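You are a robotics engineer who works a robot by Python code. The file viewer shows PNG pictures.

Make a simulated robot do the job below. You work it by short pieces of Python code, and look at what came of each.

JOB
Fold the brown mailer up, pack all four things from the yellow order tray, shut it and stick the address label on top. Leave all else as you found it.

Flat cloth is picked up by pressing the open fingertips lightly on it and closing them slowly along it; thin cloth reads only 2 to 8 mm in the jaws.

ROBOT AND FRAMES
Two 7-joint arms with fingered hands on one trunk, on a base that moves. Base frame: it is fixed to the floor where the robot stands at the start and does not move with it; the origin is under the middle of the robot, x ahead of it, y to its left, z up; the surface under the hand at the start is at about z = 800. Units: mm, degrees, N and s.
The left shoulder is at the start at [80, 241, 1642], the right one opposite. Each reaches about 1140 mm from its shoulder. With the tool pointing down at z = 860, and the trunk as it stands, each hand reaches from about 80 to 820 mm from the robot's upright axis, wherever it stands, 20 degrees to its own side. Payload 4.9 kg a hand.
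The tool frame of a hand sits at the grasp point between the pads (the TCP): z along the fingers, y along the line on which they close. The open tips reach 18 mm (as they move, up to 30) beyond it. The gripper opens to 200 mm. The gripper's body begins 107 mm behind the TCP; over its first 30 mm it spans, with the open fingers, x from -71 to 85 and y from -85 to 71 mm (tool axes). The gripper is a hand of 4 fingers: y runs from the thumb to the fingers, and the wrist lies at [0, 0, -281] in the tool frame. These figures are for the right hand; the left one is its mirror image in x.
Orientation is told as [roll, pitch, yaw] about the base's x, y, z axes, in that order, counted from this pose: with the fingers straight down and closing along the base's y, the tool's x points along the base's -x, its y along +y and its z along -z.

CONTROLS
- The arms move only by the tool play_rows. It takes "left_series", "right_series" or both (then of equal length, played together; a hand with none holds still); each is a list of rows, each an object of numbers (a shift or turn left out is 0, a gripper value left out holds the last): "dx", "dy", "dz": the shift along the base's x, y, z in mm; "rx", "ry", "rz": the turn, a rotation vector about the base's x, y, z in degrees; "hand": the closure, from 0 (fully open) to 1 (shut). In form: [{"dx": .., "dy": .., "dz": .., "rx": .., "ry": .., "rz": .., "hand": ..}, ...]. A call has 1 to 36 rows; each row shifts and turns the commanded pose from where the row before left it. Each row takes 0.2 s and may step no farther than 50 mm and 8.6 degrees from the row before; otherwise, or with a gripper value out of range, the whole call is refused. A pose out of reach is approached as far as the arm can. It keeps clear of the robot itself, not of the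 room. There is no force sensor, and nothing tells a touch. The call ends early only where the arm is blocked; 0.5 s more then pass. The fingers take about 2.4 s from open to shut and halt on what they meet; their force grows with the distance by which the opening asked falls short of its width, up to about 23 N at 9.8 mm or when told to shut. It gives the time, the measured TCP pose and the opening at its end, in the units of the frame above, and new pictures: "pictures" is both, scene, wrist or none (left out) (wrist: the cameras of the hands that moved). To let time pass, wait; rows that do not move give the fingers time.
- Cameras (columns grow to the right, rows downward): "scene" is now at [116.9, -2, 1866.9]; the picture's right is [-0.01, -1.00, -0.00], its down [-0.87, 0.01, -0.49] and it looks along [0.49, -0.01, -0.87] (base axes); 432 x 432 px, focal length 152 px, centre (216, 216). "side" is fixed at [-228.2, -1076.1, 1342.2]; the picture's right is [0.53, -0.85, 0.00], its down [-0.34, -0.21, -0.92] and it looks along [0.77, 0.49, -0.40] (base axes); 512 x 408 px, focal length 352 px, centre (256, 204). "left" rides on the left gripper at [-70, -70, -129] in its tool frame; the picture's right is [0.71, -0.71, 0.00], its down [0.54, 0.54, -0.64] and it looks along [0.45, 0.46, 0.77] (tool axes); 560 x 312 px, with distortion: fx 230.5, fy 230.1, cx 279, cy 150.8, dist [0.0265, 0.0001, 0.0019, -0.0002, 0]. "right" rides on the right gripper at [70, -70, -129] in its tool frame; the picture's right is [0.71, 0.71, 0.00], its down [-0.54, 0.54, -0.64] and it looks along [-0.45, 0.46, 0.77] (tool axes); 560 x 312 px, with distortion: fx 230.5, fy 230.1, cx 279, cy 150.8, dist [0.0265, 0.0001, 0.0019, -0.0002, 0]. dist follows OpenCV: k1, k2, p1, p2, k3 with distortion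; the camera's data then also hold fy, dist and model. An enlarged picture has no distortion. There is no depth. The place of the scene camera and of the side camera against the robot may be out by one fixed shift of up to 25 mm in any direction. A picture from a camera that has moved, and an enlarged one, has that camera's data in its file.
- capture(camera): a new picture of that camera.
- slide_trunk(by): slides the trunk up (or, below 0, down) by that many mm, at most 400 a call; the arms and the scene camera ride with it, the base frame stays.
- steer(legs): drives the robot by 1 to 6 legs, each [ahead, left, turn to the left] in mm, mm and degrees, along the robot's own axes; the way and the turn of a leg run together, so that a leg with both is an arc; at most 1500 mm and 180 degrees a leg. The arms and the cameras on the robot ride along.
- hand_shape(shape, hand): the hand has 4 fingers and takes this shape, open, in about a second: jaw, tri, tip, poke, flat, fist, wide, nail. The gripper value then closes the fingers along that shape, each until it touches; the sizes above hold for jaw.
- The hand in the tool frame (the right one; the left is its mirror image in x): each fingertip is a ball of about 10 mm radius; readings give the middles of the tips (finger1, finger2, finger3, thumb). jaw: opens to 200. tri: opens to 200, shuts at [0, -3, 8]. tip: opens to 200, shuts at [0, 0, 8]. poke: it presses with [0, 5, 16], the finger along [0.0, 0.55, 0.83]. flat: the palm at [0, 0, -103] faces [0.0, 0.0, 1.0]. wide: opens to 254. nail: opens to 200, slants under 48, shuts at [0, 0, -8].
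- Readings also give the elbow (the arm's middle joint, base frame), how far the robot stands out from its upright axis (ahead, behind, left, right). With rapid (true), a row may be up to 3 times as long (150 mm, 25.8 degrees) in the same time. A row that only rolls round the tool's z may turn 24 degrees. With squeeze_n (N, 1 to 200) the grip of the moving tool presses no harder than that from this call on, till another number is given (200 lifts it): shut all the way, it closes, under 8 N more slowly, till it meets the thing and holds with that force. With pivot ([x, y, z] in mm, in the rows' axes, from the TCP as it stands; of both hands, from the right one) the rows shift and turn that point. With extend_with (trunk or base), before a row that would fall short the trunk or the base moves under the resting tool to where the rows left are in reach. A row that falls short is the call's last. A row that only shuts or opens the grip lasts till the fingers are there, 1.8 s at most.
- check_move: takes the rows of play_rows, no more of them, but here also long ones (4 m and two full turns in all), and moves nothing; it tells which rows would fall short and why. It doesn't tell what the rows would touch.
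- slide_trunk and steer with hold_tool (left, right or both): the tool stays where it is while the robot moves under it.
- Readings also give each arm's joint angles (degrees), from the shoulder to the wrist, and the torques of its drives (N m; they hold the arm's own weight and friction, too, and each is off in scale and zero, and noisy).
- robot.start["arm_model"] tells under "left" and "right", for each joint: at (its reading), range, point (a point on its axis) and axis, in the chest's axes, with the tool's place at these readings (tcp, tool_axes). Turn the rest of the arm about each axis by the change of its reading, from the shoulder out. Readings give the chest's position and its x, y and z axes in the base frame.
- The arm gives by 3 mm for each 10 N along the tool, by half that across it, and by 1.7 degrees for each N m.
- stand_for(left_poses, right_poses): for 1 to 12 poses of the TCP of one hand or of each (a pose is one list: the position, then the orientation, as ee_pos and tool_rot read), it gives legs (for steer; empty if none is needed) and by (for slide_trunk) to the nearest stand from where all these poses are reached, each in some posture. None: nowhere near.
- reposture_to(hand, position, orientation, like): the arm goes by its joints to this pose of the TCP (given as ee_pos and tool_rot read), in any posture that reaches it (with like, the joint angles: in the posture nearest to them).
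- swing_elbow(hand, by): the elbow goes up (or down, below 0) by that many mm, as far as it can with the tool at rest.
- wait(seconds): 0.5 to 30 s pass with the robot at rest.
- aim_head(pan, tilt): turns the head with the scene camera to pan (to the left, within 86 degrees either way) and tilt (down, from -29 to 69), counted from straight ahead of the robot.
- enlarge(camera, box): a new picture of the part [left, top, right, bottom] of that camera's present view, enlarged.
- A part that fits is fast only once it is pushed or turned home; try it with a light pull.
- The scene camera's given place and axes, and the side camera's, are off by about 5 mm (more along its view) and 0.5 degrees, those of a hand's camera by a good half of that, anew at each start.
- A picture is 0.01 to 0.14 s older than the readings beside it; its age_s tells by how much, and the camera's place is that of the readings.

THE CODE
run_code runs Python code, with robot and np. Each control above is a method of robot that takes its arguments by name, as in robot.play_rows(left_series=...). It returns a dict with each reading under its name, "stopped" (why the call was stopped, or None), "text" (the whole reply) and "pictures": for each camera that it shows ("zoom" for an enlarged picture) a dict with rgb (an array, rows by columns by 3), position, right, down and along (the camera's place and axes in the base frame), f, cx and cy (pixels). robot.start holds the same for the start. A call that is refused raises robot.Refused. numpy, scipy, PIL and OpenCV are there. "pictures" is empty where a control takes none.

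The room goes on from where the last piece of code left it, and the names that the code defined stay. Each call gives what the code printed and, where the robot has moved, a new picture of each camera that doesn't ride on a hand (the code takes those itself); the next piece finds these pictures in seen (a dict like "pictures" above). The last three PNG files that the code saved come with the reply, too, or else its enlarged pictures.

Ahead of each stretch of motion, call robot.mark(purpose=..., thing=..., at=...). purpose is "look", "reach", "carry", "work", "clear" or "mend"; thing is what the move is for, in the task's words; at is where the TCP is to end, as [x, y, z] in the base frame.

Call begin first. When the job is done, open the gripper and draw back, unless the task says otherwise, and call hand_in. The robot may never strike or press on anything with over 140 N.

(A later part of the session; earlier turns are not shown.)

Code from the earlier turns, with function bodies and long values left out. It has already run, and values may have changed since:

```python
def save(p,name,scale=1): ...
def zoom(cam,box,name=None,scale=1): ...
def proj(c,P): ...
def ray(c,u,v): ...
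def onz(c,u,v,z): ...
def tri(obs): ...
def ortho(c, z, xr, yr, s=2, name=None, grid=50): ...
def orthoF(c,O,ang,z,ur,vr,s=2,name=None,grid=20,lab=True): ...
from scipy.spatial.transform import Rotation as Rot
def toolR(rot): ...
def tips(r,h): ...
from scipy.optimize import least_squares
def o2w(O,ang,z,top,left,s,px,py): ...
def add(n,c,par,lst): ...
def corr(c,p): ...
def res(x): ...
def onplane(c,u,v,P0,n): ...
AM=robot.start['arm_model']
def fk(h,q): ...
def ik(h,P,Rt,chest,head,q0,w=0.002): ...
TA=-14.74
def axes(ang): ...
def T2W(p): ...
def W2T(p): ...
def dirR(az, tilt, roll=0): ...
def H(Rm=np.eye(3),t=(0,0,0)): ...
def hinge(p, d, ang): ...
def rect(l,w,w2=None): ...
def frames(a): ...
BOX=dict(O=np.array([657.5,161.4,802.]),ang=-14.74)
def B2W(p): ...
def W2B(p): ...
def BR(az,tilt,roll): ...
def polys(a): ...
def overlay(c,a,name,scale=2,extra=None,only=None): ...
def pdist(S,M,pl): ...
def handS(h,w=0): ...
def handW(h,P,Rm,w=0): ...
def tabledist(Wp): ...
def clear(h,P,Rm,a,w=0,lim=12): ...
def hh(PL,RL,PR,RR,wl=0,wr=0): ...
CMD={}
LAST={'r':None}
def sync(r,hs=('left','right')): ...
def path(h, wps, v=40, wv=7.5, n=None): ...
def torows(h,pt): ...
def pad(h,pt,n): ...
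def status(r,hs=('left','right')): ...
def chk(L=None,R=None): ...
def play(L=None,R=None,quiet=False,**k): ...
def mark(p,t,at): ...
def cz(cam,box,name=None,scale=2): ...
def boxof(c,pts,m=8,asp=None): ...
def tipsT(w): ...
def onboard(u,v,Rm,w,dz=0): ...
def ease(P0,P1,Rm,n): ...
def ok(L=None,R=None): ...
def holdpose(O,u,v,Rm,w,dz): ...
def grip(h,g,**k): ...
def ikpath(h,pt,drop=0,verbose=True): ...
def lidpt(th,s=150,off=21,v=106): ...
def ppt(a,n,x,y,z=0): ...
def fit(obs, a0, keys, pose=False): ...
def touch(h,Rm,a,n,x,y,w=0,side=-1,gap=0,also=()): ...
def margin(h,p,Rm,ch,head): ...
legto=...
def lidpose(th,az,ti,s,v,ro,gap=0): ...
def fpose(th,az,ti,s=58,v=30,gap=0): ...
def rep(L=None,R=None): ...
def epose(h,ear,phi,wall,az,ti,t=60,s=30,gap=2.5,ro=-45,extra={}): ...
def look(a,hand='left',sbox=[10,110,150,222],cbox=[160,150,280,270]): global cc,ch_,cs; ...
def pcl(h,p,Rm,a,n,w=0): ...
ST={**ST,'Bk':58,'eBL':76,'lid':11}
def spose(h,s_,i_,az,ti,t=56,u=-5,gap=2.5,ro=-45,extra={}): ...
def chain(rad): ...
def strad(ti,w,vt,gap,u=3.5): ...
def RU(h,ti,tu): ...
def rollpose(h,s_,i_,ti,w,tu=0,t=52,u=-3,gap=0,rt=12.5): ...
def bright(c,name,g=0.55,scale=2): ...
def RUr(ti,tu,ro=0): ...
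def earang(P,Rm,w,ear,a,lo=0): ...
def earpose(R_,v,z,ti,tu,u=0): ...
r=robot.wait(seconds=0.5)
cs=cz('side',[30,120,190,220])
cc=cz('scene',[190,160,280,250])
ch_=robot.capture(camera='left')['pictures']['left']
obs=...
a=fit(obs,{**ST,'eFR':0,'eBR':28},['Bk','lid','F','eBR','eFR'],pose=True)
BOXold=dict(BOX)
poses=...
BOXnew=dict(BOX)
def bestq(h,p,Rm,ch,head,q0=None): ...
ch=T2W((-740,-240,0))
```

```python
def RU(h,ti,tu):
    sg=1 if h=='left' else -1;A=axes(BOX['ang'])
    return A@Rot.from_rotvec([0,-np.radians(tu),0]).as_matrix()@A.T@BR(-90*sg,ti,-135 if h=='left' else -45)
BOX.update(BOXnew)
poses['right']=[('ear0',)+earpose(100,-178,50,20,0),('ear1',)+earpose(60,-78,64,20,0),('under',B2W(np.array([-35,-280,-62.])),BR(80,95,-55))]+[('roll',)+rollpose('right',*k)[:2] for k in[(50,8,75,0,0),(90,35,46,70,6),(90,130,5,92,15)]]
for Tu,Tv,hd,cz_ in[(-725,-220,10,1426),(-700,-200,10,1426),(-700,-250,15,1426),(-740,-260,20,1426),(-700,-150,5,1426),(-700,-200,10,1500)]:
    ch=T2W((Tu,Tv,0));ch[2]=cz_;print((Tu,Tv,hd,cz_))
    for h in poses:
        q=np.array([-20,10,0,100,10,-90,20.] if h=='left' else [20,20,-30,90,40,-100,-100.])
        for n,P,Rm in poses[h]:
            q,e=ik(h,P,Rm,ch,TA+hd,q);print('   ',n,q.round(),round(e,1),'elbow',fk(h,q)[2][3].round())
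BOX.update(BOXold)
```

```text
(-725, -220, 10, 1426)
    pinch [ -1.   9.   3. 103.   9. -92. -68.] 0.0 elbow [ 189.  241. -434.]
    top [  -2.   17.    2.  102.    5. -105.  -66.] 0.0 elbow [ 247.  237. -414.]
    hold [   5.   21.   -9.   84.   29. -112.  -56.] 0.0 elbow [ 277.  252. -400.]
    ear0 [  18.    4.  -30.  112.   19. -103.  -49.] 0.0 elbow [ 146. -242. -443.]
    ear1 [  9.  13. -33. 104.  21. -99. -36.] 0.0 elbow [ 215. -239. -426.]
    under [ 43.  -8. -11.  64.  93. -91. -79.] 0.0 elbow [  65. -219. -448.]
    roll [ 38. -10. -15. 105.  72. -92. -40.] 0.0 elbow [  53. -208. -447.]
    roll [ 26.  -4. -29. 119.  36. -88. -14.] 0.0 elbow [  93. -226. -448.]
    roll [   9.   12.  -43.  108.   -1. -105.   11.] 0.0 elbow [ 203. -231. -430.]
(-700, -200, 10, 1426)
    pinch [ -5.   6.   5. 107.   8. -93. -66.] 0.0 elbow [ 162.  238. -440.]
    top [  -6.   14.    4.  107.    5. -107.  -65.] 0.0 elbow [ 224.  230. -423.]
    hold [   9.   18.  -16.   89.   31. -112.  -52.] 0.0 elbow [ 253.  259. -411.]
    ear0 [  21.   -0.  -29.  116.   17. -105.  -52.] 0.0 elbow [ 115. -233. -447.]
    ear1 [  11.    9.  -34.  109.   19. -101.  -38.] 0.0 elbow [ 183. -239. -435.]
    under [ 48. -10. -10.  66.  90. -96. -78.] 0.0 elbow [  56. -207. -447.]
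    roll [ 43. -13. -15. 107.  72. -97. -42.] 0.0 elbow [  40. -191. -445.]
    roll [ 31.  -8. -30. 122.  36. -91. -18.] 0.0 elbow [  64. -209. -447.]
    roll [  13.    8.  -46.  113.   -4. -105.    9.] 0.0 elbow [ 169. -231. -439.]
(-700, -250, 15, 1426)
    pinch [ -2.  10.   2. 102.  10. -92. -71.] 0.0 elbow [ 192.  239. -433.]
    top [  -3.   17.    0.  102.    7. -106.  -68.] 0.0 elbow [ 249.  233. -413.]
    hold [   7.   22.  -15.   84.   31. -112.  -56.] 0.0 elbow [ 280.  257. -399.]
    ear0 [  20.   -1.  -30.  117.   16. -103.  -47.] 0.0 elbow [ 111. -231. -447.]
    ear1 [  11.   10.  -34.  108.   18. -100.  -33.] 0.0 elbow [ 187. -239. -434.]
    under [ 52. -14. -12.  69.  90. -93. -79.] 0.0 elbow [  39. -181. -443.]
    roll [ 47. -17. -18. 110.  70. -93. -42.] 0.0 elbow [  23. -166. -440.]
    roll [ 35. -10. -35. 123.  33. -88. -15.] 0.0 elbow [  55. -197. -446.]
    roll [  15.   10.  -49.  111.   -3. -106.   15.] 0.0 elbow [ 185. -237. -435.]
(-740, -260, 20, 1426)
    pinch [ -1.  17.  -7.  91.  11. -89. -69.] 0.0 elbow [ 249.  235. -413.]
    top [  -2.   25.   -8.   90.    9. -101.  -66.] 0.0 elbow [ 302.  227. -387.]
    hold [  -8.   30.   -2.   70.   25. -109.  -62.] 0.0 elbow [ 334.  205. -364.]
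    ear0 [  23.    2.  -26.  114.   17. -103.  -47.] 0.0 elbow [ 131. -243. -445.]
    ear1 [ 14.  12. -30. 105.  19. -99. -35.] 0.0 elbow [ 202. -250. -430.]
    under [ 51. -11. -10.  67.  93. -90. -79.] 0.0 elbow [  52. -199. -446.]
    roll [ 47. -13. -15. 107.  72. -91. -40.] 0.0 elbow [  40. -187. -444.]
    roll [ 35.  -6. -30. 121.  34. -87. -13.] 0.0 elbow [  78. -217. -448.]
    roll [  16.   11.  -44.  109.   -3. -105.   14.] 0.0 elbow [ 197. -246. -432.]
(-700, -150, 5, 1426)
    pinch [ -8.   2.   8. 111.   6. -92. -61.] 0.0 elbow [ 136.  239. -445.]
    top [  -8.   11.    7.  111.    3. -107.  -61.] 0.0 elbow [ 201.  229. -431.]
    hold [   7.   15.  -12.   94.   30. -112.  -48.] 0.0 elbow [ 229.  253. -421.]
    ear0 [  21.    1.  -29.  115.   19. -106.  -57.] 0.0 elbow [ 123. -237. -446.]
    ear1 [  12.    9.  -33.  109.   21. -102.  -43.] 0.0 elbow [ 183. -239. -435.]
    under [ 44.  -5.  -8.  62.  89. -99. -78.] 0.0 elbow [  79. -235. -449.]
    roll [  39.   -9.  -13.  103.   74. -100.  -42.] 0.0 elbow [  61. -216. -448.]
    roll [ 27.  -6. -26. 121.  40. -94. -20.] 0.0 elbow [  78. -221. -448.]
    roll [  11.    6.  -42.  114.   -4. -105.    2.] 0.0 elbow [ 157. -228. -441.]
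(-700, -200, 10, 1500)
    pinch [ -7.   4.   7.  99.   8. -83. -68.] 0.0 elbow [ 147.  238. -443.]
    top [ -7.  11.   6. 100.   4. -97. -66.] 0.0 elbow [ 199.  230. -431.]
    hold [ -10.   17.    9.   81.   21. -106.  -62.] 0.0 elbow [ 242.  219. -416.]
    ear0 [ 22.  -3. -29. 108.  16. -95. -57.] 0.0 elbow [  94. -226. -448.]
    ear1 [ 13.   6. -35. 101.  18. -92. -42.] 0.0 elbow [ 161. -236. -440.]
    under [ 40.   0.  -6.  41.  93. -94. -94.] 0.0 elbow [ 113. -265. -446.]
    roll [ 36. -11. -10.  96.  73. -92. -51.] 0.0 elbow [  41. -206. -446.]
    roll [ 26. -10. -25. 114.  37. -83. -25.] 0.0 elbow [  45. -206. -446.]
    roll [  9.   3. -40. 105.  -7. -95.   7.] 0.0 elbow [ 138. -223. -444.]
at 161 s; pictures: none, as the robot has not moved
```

```python
Pr,Rr=CMD['right']
pR=path('right',[(Pr+axes(BOX['ang'])@np.array([-4,-10,35]),Rr,None,18),(Pr+axes(BOX['ang'])@np.array([-15,-30,75]),Rr,None,25)])
mark('mend','right ears of the mailer',pR[-1][0])
r=play(R=pR)
leg=legto(-735,-200,8);print(leg)
mark('reach','right side of the mailer',T2W((-43,-341,950)))
r=robot.steer(legs=[leg],hold_tool='left');LAST['r']=r;print(r['stopped']);status(r);sync(r,['right'])
print(W2T(np.r_[r['robot x, y, heading'][:2],0]),r['robot x, y, heading'][2]-TA,r['left_elbow'],r['right_elbow'],r['chest position'])
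look(ST,'left',[10,90,190,234],[110,150,250,290])
```

```text
right B [ -76.5 -183.1  147.6] err [0.3 4.1 4.1] rot 0.4 w 55.5 q [46.7, 48.0, -60.9, 77.7, 71.6, -104.7, -111.8] tq [-0.85, 30.94, 7.07, 9.24, 1.44, -0.02, -0.18] 
   tips [[38.4, 0.5, 7.8], [-0.2, 38.1, 8.0], [-36.3, 0.0, 8.0], [-0.3, -36.3, 7.8]]
t 162.9 stopped None
[-79.82111872832581, -379.79825841917034, 12.06]
None
left B [  8.3 131.3  47.2] err [1.6 1.  1.2] rot 0.4 w 30.0 q [-14.3, -1.2, 8.7, 115.8, -12.0, -96.1, -14.3] tq [1.86, 8.74, 0.83, 9.2, -0.27, 0.49, 0.3] 
   tips [[-20.0, 1.8, 3.8], [-3.3, 15.1, 3.0], [12.0, -1.7, 2.5], [0.4, -14.1, 1.9]]
right B [-261.7 -323.6  148. ] err [-184.9 -136.4    4.5] rot 12.5 w 55.5 q [46.9, 47.9, -60.9, 77.8, 71.6, -104.7, -111.9] tq [-1.66, 30.95, 7.56, 9.4, 1.38, -0.01, -0.17] 
   tips [[38.4, 0.5, 7.8], [-0.2, 38.1, 8.0], [-36.3, 0.0, 8.0], [-0.3, -36.3, 7.8]]
t 171.8 stopped None
[-734.77524341 -198.8968116     0.        ] 8.14 [31.6, 375.7, 977.4] [182.5, -352.1, 1139.8] [-100.7, 149.0, 1425.5]
at 172 s; pictures: scene, side, a.png, b.png, c.png
```

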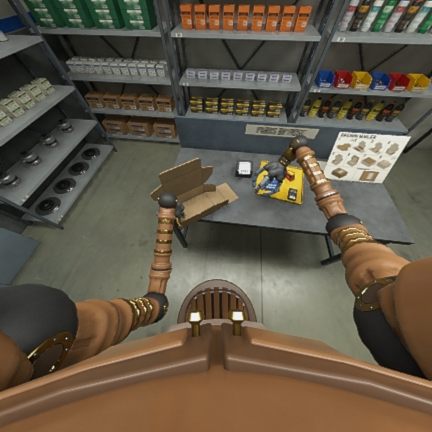

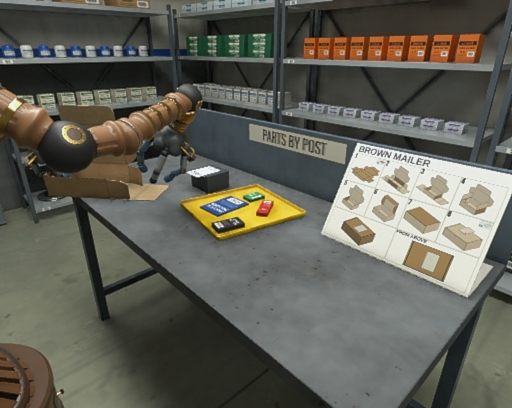

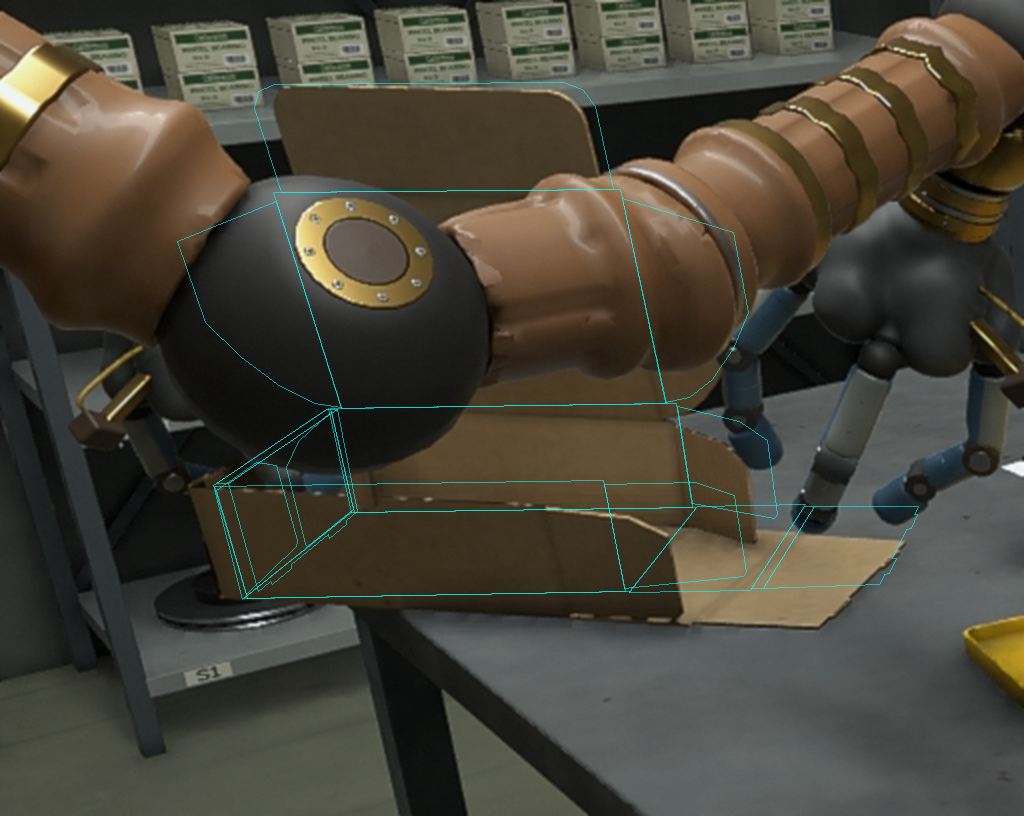

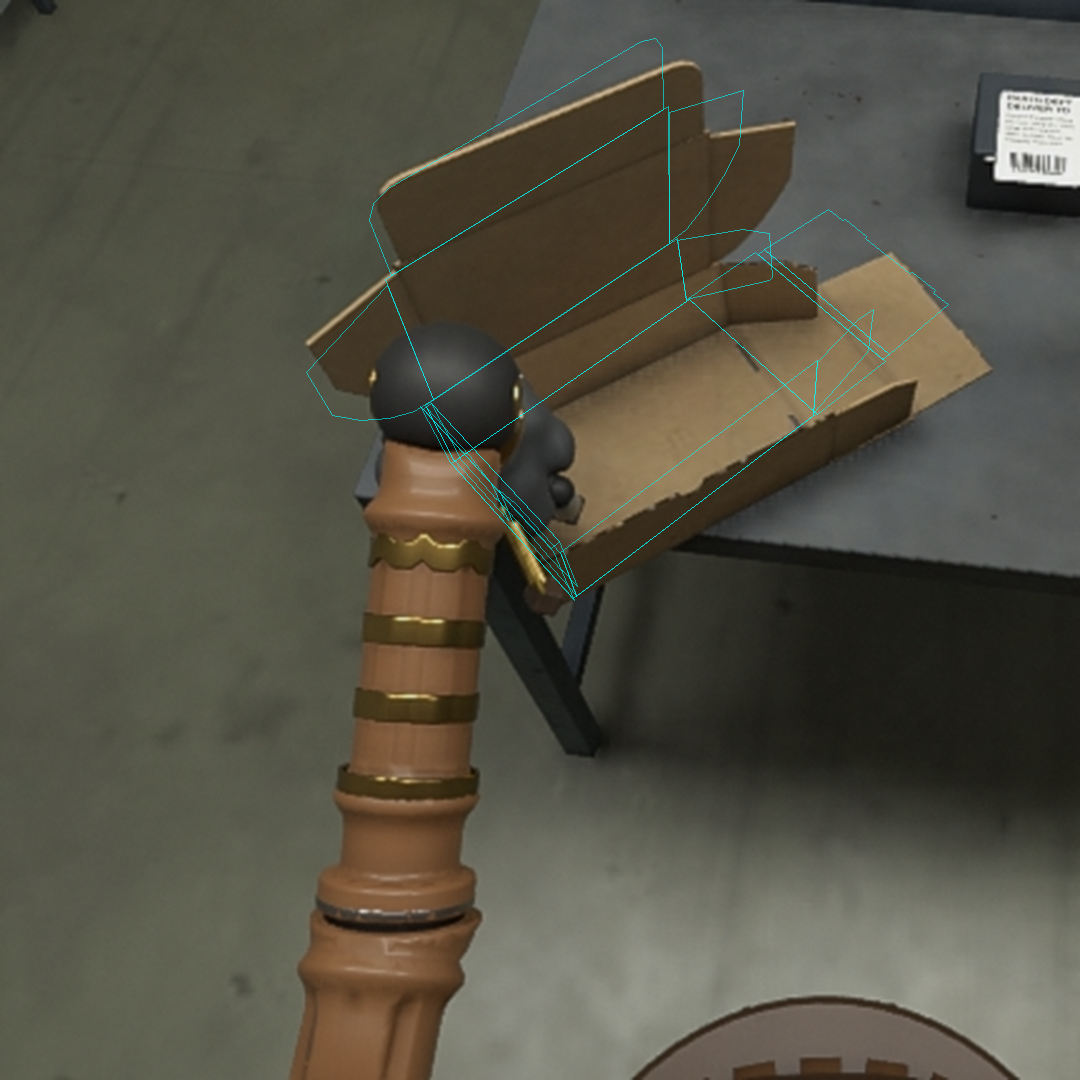

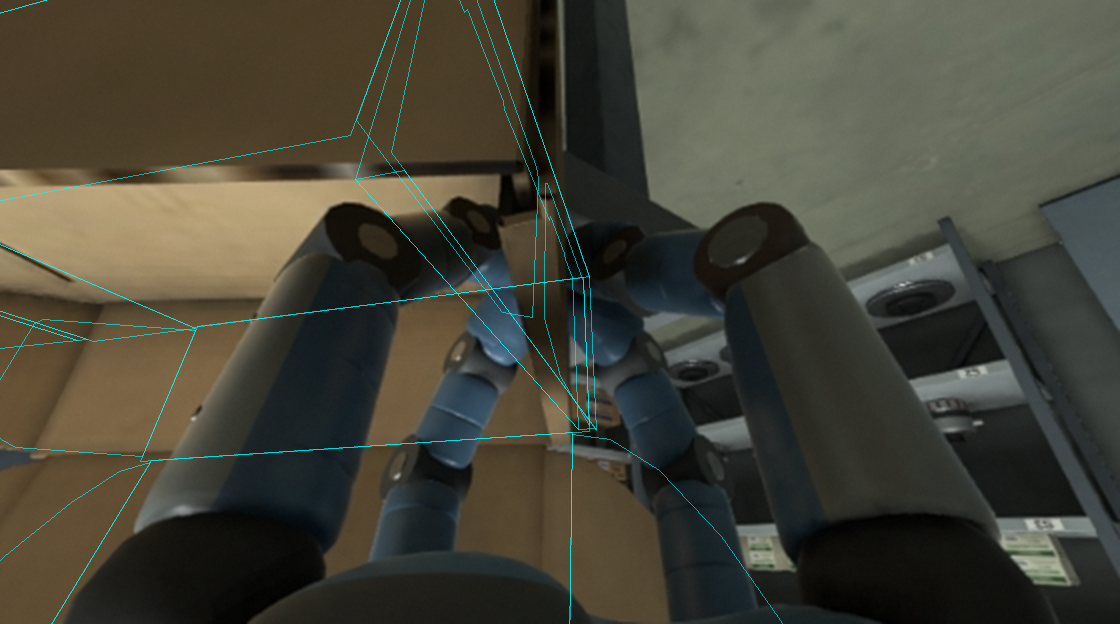

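```python
Pl,Rl=CMD['left'];BOX.update(BOXnew)
Pt=B2W(np.array([-2,127.5,46.]));Rt=axes(-52)@Rl
pL=path('left',[(Pl+(Pt-Pl)*0.6,axes(-24)@Rl),(Pt,Rt)],v=12,wv=3.6)
n=len(pL);Pw,Rw=earpose(93,-315,100,20,0,-20)
pR=path('right',[(Pw,Rw,round(1-170/254,3))],n=n-3)
print(n,W2T(Pl).round(),W2T(Pt).round(),W2T(Pw).round(),ok(L=pL,R=pR))
mark('carry','the mailer',Pt)
r=play(L=pL,R=pR);print(r['left_elbow'],r['right_elbow'])
ST.update(eFR=0,eBR=26,F=87,Bk=88,lid=8)
look(ST,'right',[0,110,180,254],[150,160,270,280])
```

```text
15 [-179.  127.  848.] [-89. 110. 848.] [-207. -320.  910.] True
left B [ -3.2 128.7  48.1] err [-1.2  1.2  2.1] rot 0.5 w 30.2 q [-7.8, 8.9, 11.3, 104.2, 7.9, -93.1, -70.7] tq [1.64, 13.86, 0.49, 10.48, 0.56, 0.81, 0.34] 
   tips [[-20.0, 1.8, 3.8], [-1.8, 15.7, 2.1], [12.4, -3.2, 2.1], [0.4, -14.1, 1.9]]
right B [ -22.2 -317.9  106.5] err [-2.2 -0.1 -1. ] rot 0.4 w 170.7 q [89.6, 31.5, -104.0, 126.4, 45.7, -97.3, -33.6] tq [-0.99, 9.31, 4.69, 10.39, 0.94, 0.57, -0.17] 
   tips [[94.0, 0.0, 8.6], [0.1, 94.9, 7.9], [-95.4, -0.3, 8.0], [0.2, -94.7, 10.0]]
t 175.5 stopped None
[110.7, 363.0, 989.1] [-39.0, -326.3, 1037.3]
at 175 s; pictures: scene, side, a.png, b.png, c.png
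```

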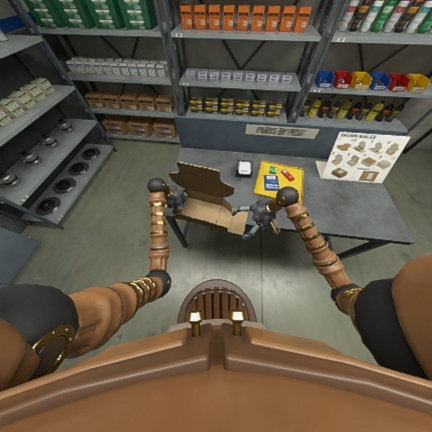

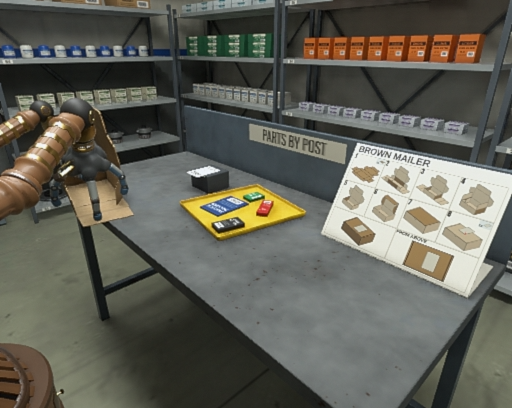

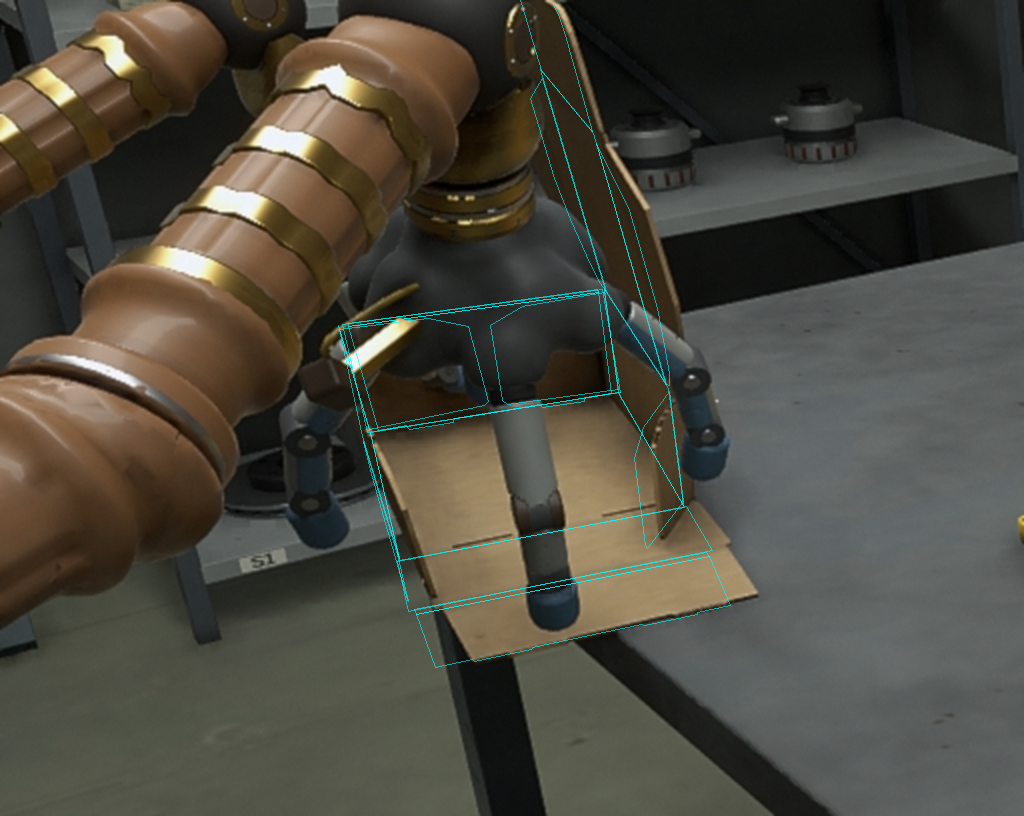

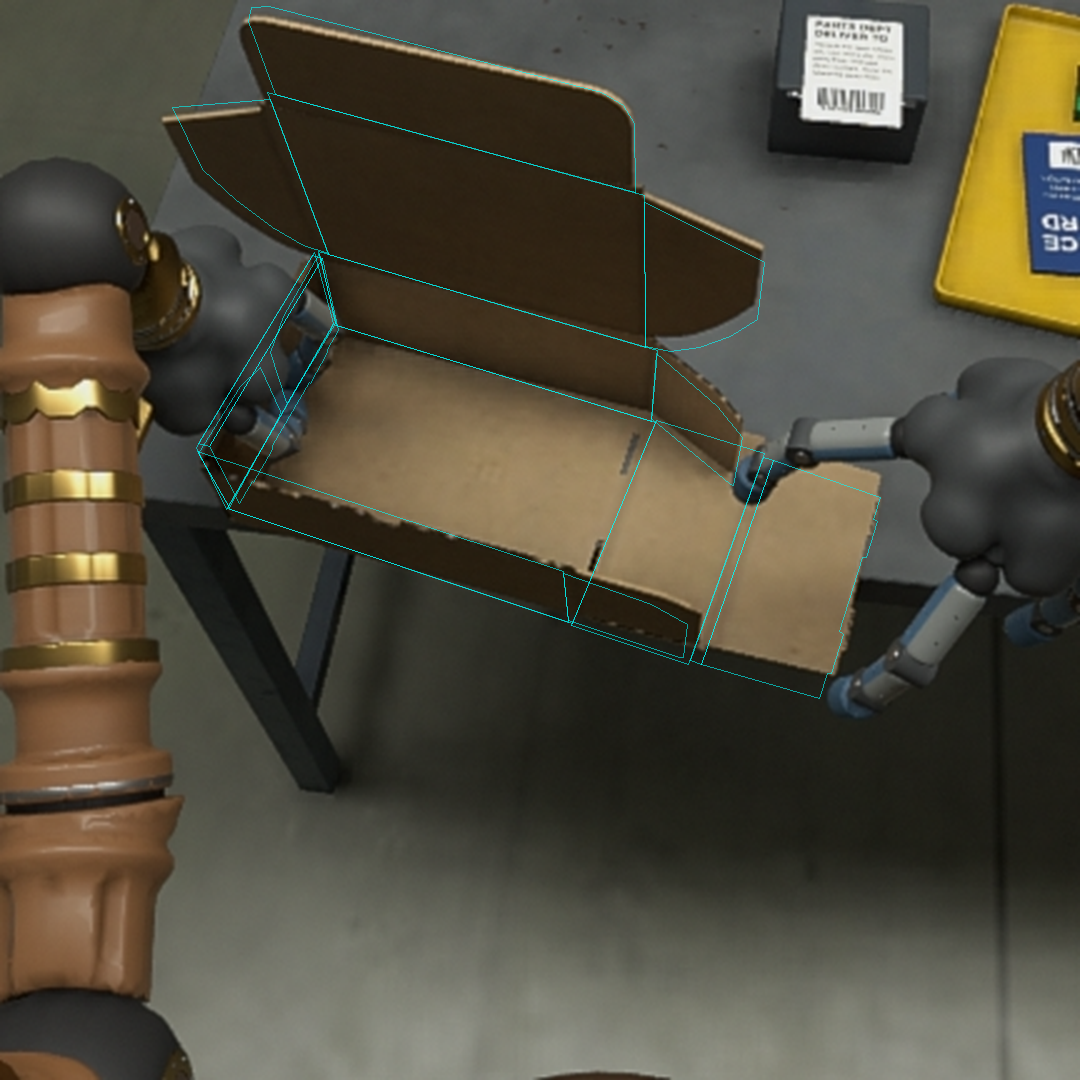

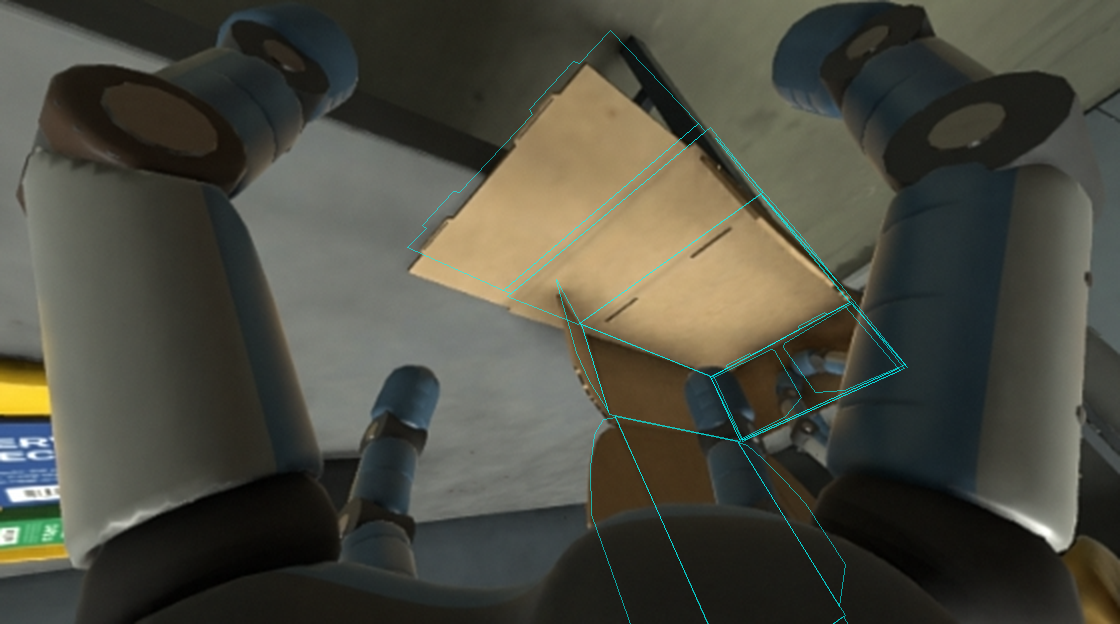

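```python
obs=[(cs,2,(453,547),'base',(-64,-124.5,1.5)),(cs,2,(511,536),'base',(-28,-124.5,1.5)),(cs,2,(603,516),'base',(28,-124.5,1.5)),(cs,2,(655,506),'base',(64,-124.5,1.5)),
(cc,2.5,(637,434),'base',(64,-124.5,1.5)),(cc,2.5,(624,474),'base',(28,-124.5,1.5)),(cc,2.5,(881,474),'iR',(80,81)),(cc,2.5,(833,675),'iR',(80,-81)),(cs,2,(758,595),'iR',(80,81)),(cs,2,(473,660),'iR',(80,-81)),
(cc,2.5,(764,247),'dR',(74,136.5)),(cc,2.5,(163,121),'dL',(74,-136.5)),(cc,2.5,(658,342),'Bk',(83.5,-128)),(cc,2.5,(742,420),'eBR',(82,65)),(cc,2.5,(701,613),'eFR',(82,-65)),(cc,2.5,(198,454),'F',(84,-128)),(cc,2.5,(229,513),'base',(-86.5,131)),(cs,2,(663,538),'eBR',(82,5)),(cs,2,(436,597),'eFR',(82,-5))]
a=fit(obs,ST,['Bk','lid','F','eBR','eFR'],pose=True);ST.update(a)
print(W2B(tips(r,'left')).round(1),W2B(CMD['left'][0]).round(1))
c1=cz('side',[60,165,115,195]);bright(c1,'a.png',scale=2.4)
c2=cz('right',[345,140,445,220]);bright(c2,'b.png')
c3=cz('left',[230,60,330,160]);bright(c3,'c.png')
```

```text
{'Bk': 86.9, 'lid': 10.7, 'F': 87.2, 'eBR': 27.1, 'eFR': -0.2} res [0.4 1.5 0.2 3.1 1.  1.2 1.5 1.2 1.  2.3 1.5 2.5 3.4 1.2 2.6 3.7 1.8 1.7
 2.2] ('T', array([-113.8,  -15.7,  802. ]), np.float64(-10.09))
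[[-10.9 114.7  39.7]
 [  9.8 115.8  49.7]
 [  8.9 139.4  48.6]
 [ -6.2 140.   42.8]] [  2.2 127.8  46. ]
at 175 s; pictures: a.png, b.png, c.png
```

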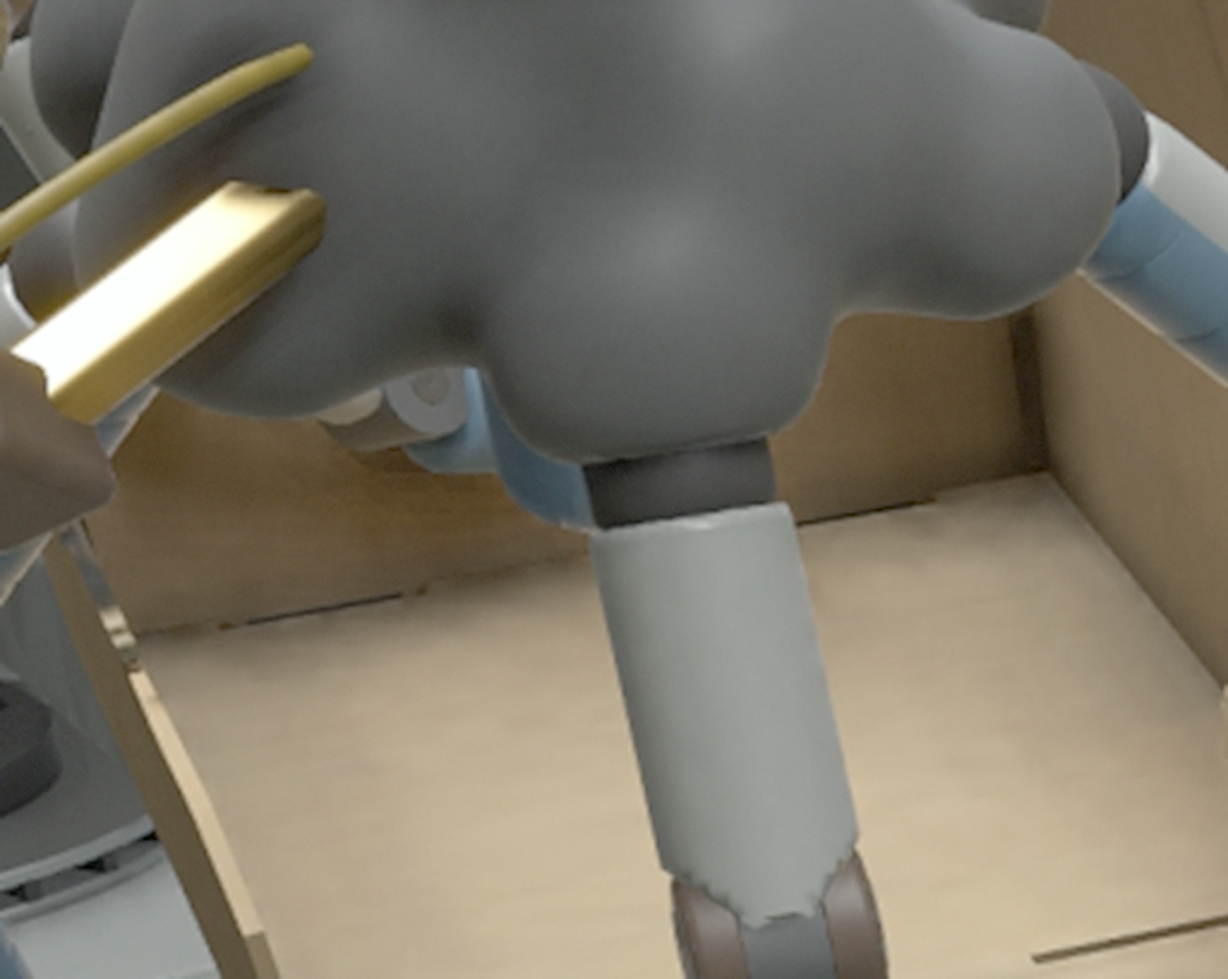

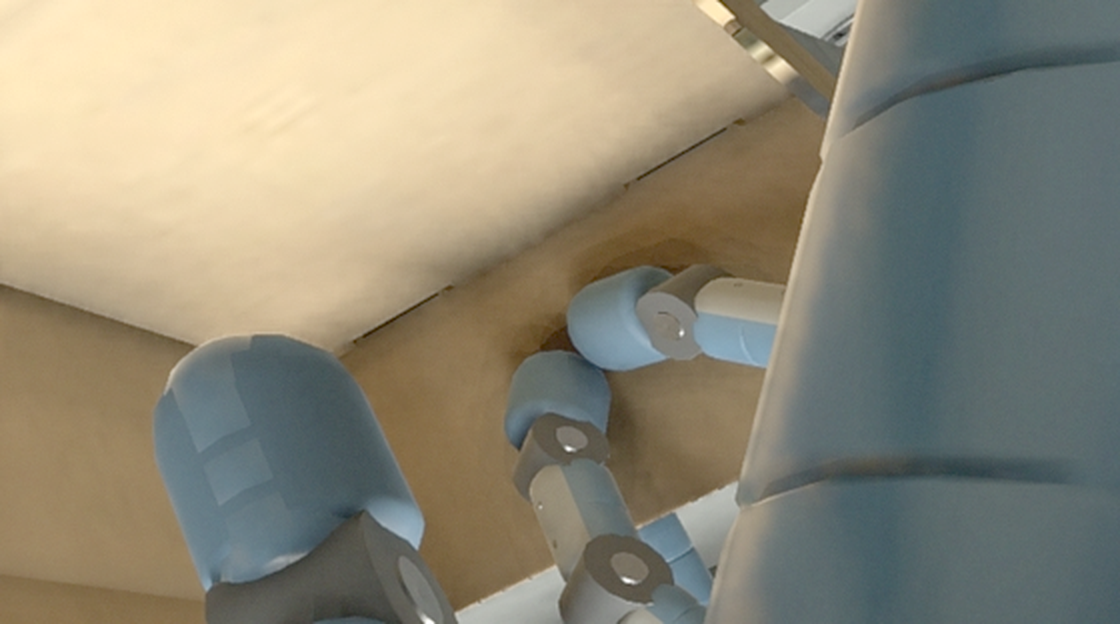

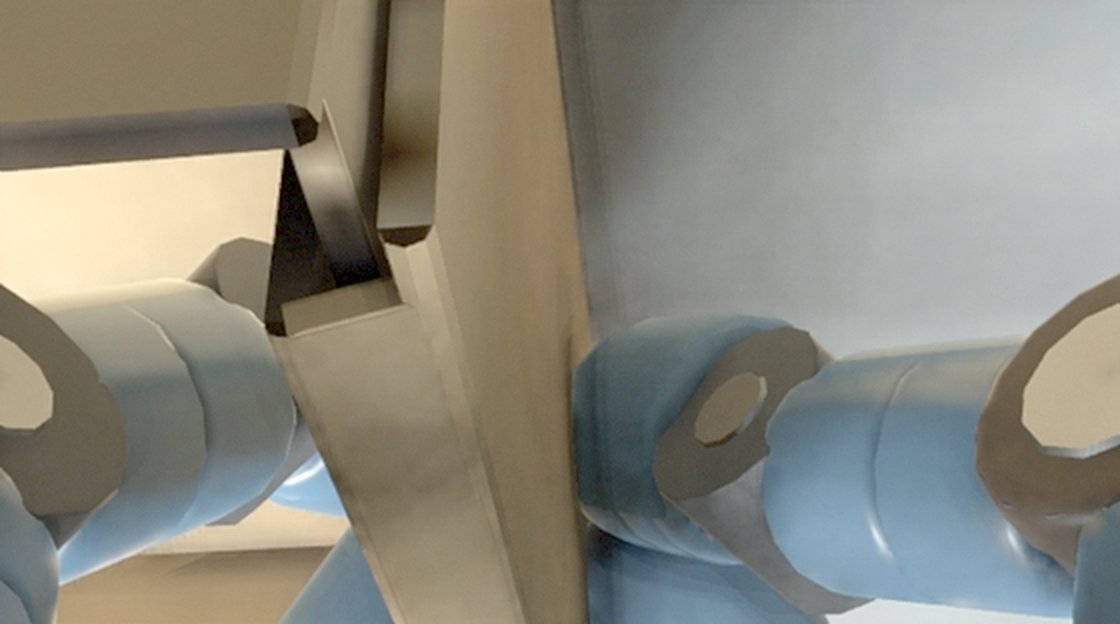

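```python
mark('work','left inner wall of the mailer',CMD['left'][0])
r=grip('left',1-50/200);print(W2B(tips(r,'left')).round(1))
c1=cz('side',[60,165,115,195]);bright(c1,'a.png',scale=2.4)
c2=cz('right',[345,140,445,220]);bright(c2,'b.png')
c3=cz('left',[230,60,330,160]);bright(c3,'c.png')
```

```text
left B [  1.1 129.2  48.2] err [-1.1  1.4  2.2] rot 0.4 w 50.1 q [-7.8, 8.9, 11.3, 104.2, 8.0, -93.1, -70.7] tq [1.56, 13.39, 0.18, 10.4, 0.31, 0.84, 0.33] 
   tips [[-34.1, 0.7, 7.5], [-0.2, 34.1, 7.7], [33.7, -0.3, 7.6], [0.8, -34.2, 7.1]]
t 177.0 stopped None
[[-20.2 106.5  32.4]
 [ 23.8 102.6  49.8]
 [ 28.1 150.7  50. ]
 [-15.7 155.7  33. ]]
at 177 s; pictures: scene, side, a.png, b.png, c.png
```

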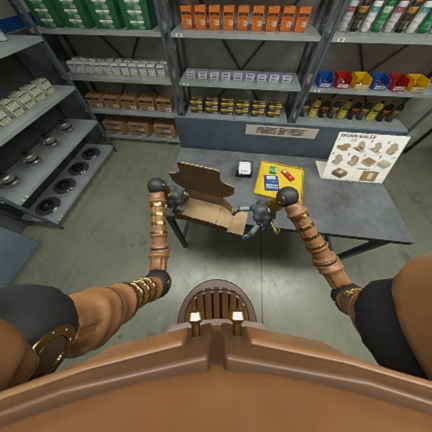

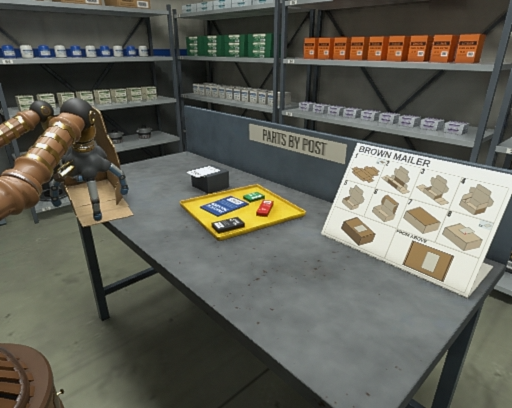

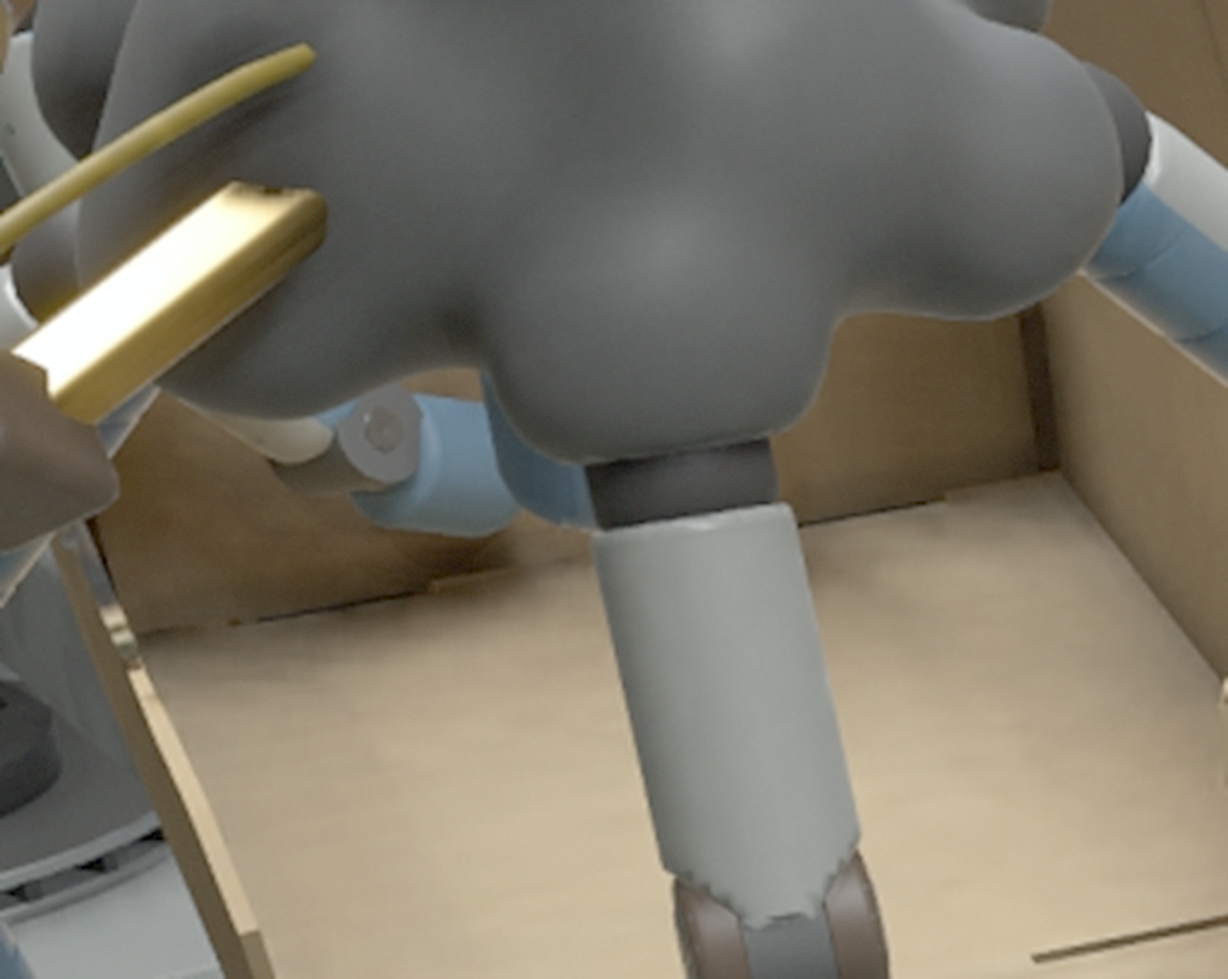

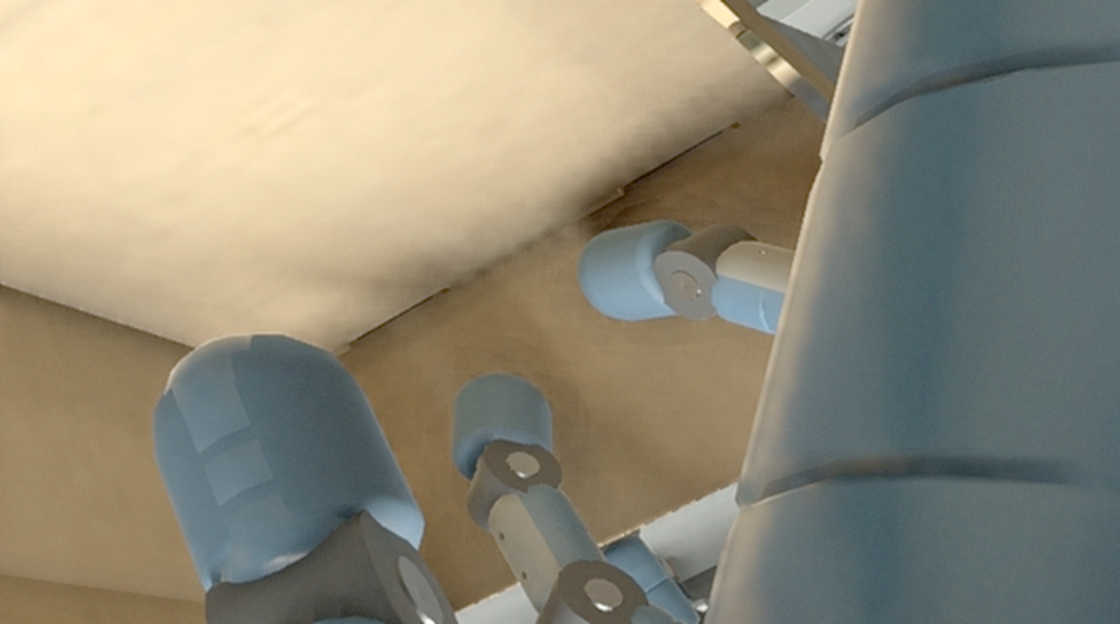

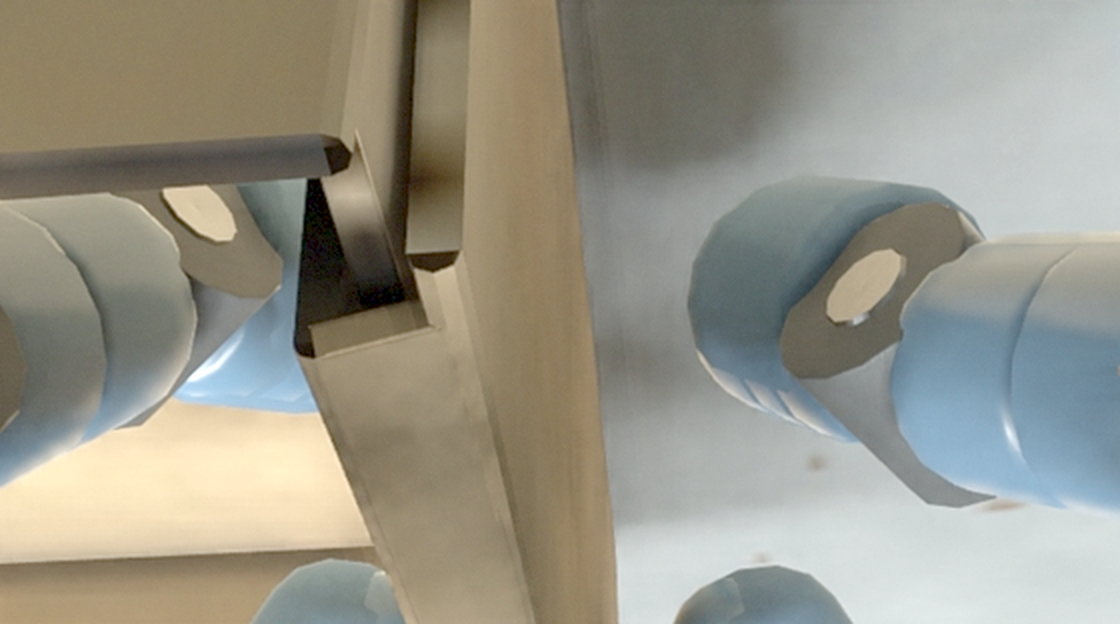

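```python
EL=axes(BOX['ang'])@np.array([-1.1,1.4,2.2])
Rp=RU('left',0,20);Pup=B2W(np.array([6,126.5,118.]))-EL
pL=path('left',[(Pup,Rp)],n=3);pL[-1]=(pL[-1][0],pL[-1][1],1.0)
pL+=[(Pup+[0,0,dz],Rp,1.0) for dz in(1,0,-4,-9,-13,-16,-18.5)]
print(clear('left',Pup+EL,Rp,ST,50,lim=25),ok(L=pL))
mark('work','left inner wall of the mailer',pL[-1][0])
r=play(L=pL);print(W2B(tips(r,'left')).round(1))
c1=cz('side',[60,165,115,195]);bright(c1,'a.png',scale=2.4)
c2=cz('right',[345,140,445,240]);bright(c2,'b.png')
c3=cz('left',[220,0,340,140]);bright(c3,'c.png')
```

```text
lid/fing:23 dL/fing:18 sL/tip:17 tL/tip:17 iL/tip:18 True
left B [  6.6 127.8 100.1] err [-0.5  2.7  2.8] rot 0.4 w 2.2 q [-8.5, 12.6, 10.4, 107.7, 4.4, -101.1, -63.7] tq [0.82, 12.92, -1.11, 8.0, 0.48, 0.84, 0.34] 
   tips [[-11.4, 0.7, 9.4], [0.1, 10.2, 7.8], [9.8, 0.1, 7.5], [0.0, -11.0, 7.7]]
t 179.5 stopped None
[[  2.7 119.3  88.6]
 [ 16.1 120.7  95.2]
 [ 15.7 134.7  95.5]
 [  1.9 135.7  90.3]]
at 179 s; pictures: scene, side, a.png, b.png, c.png
```

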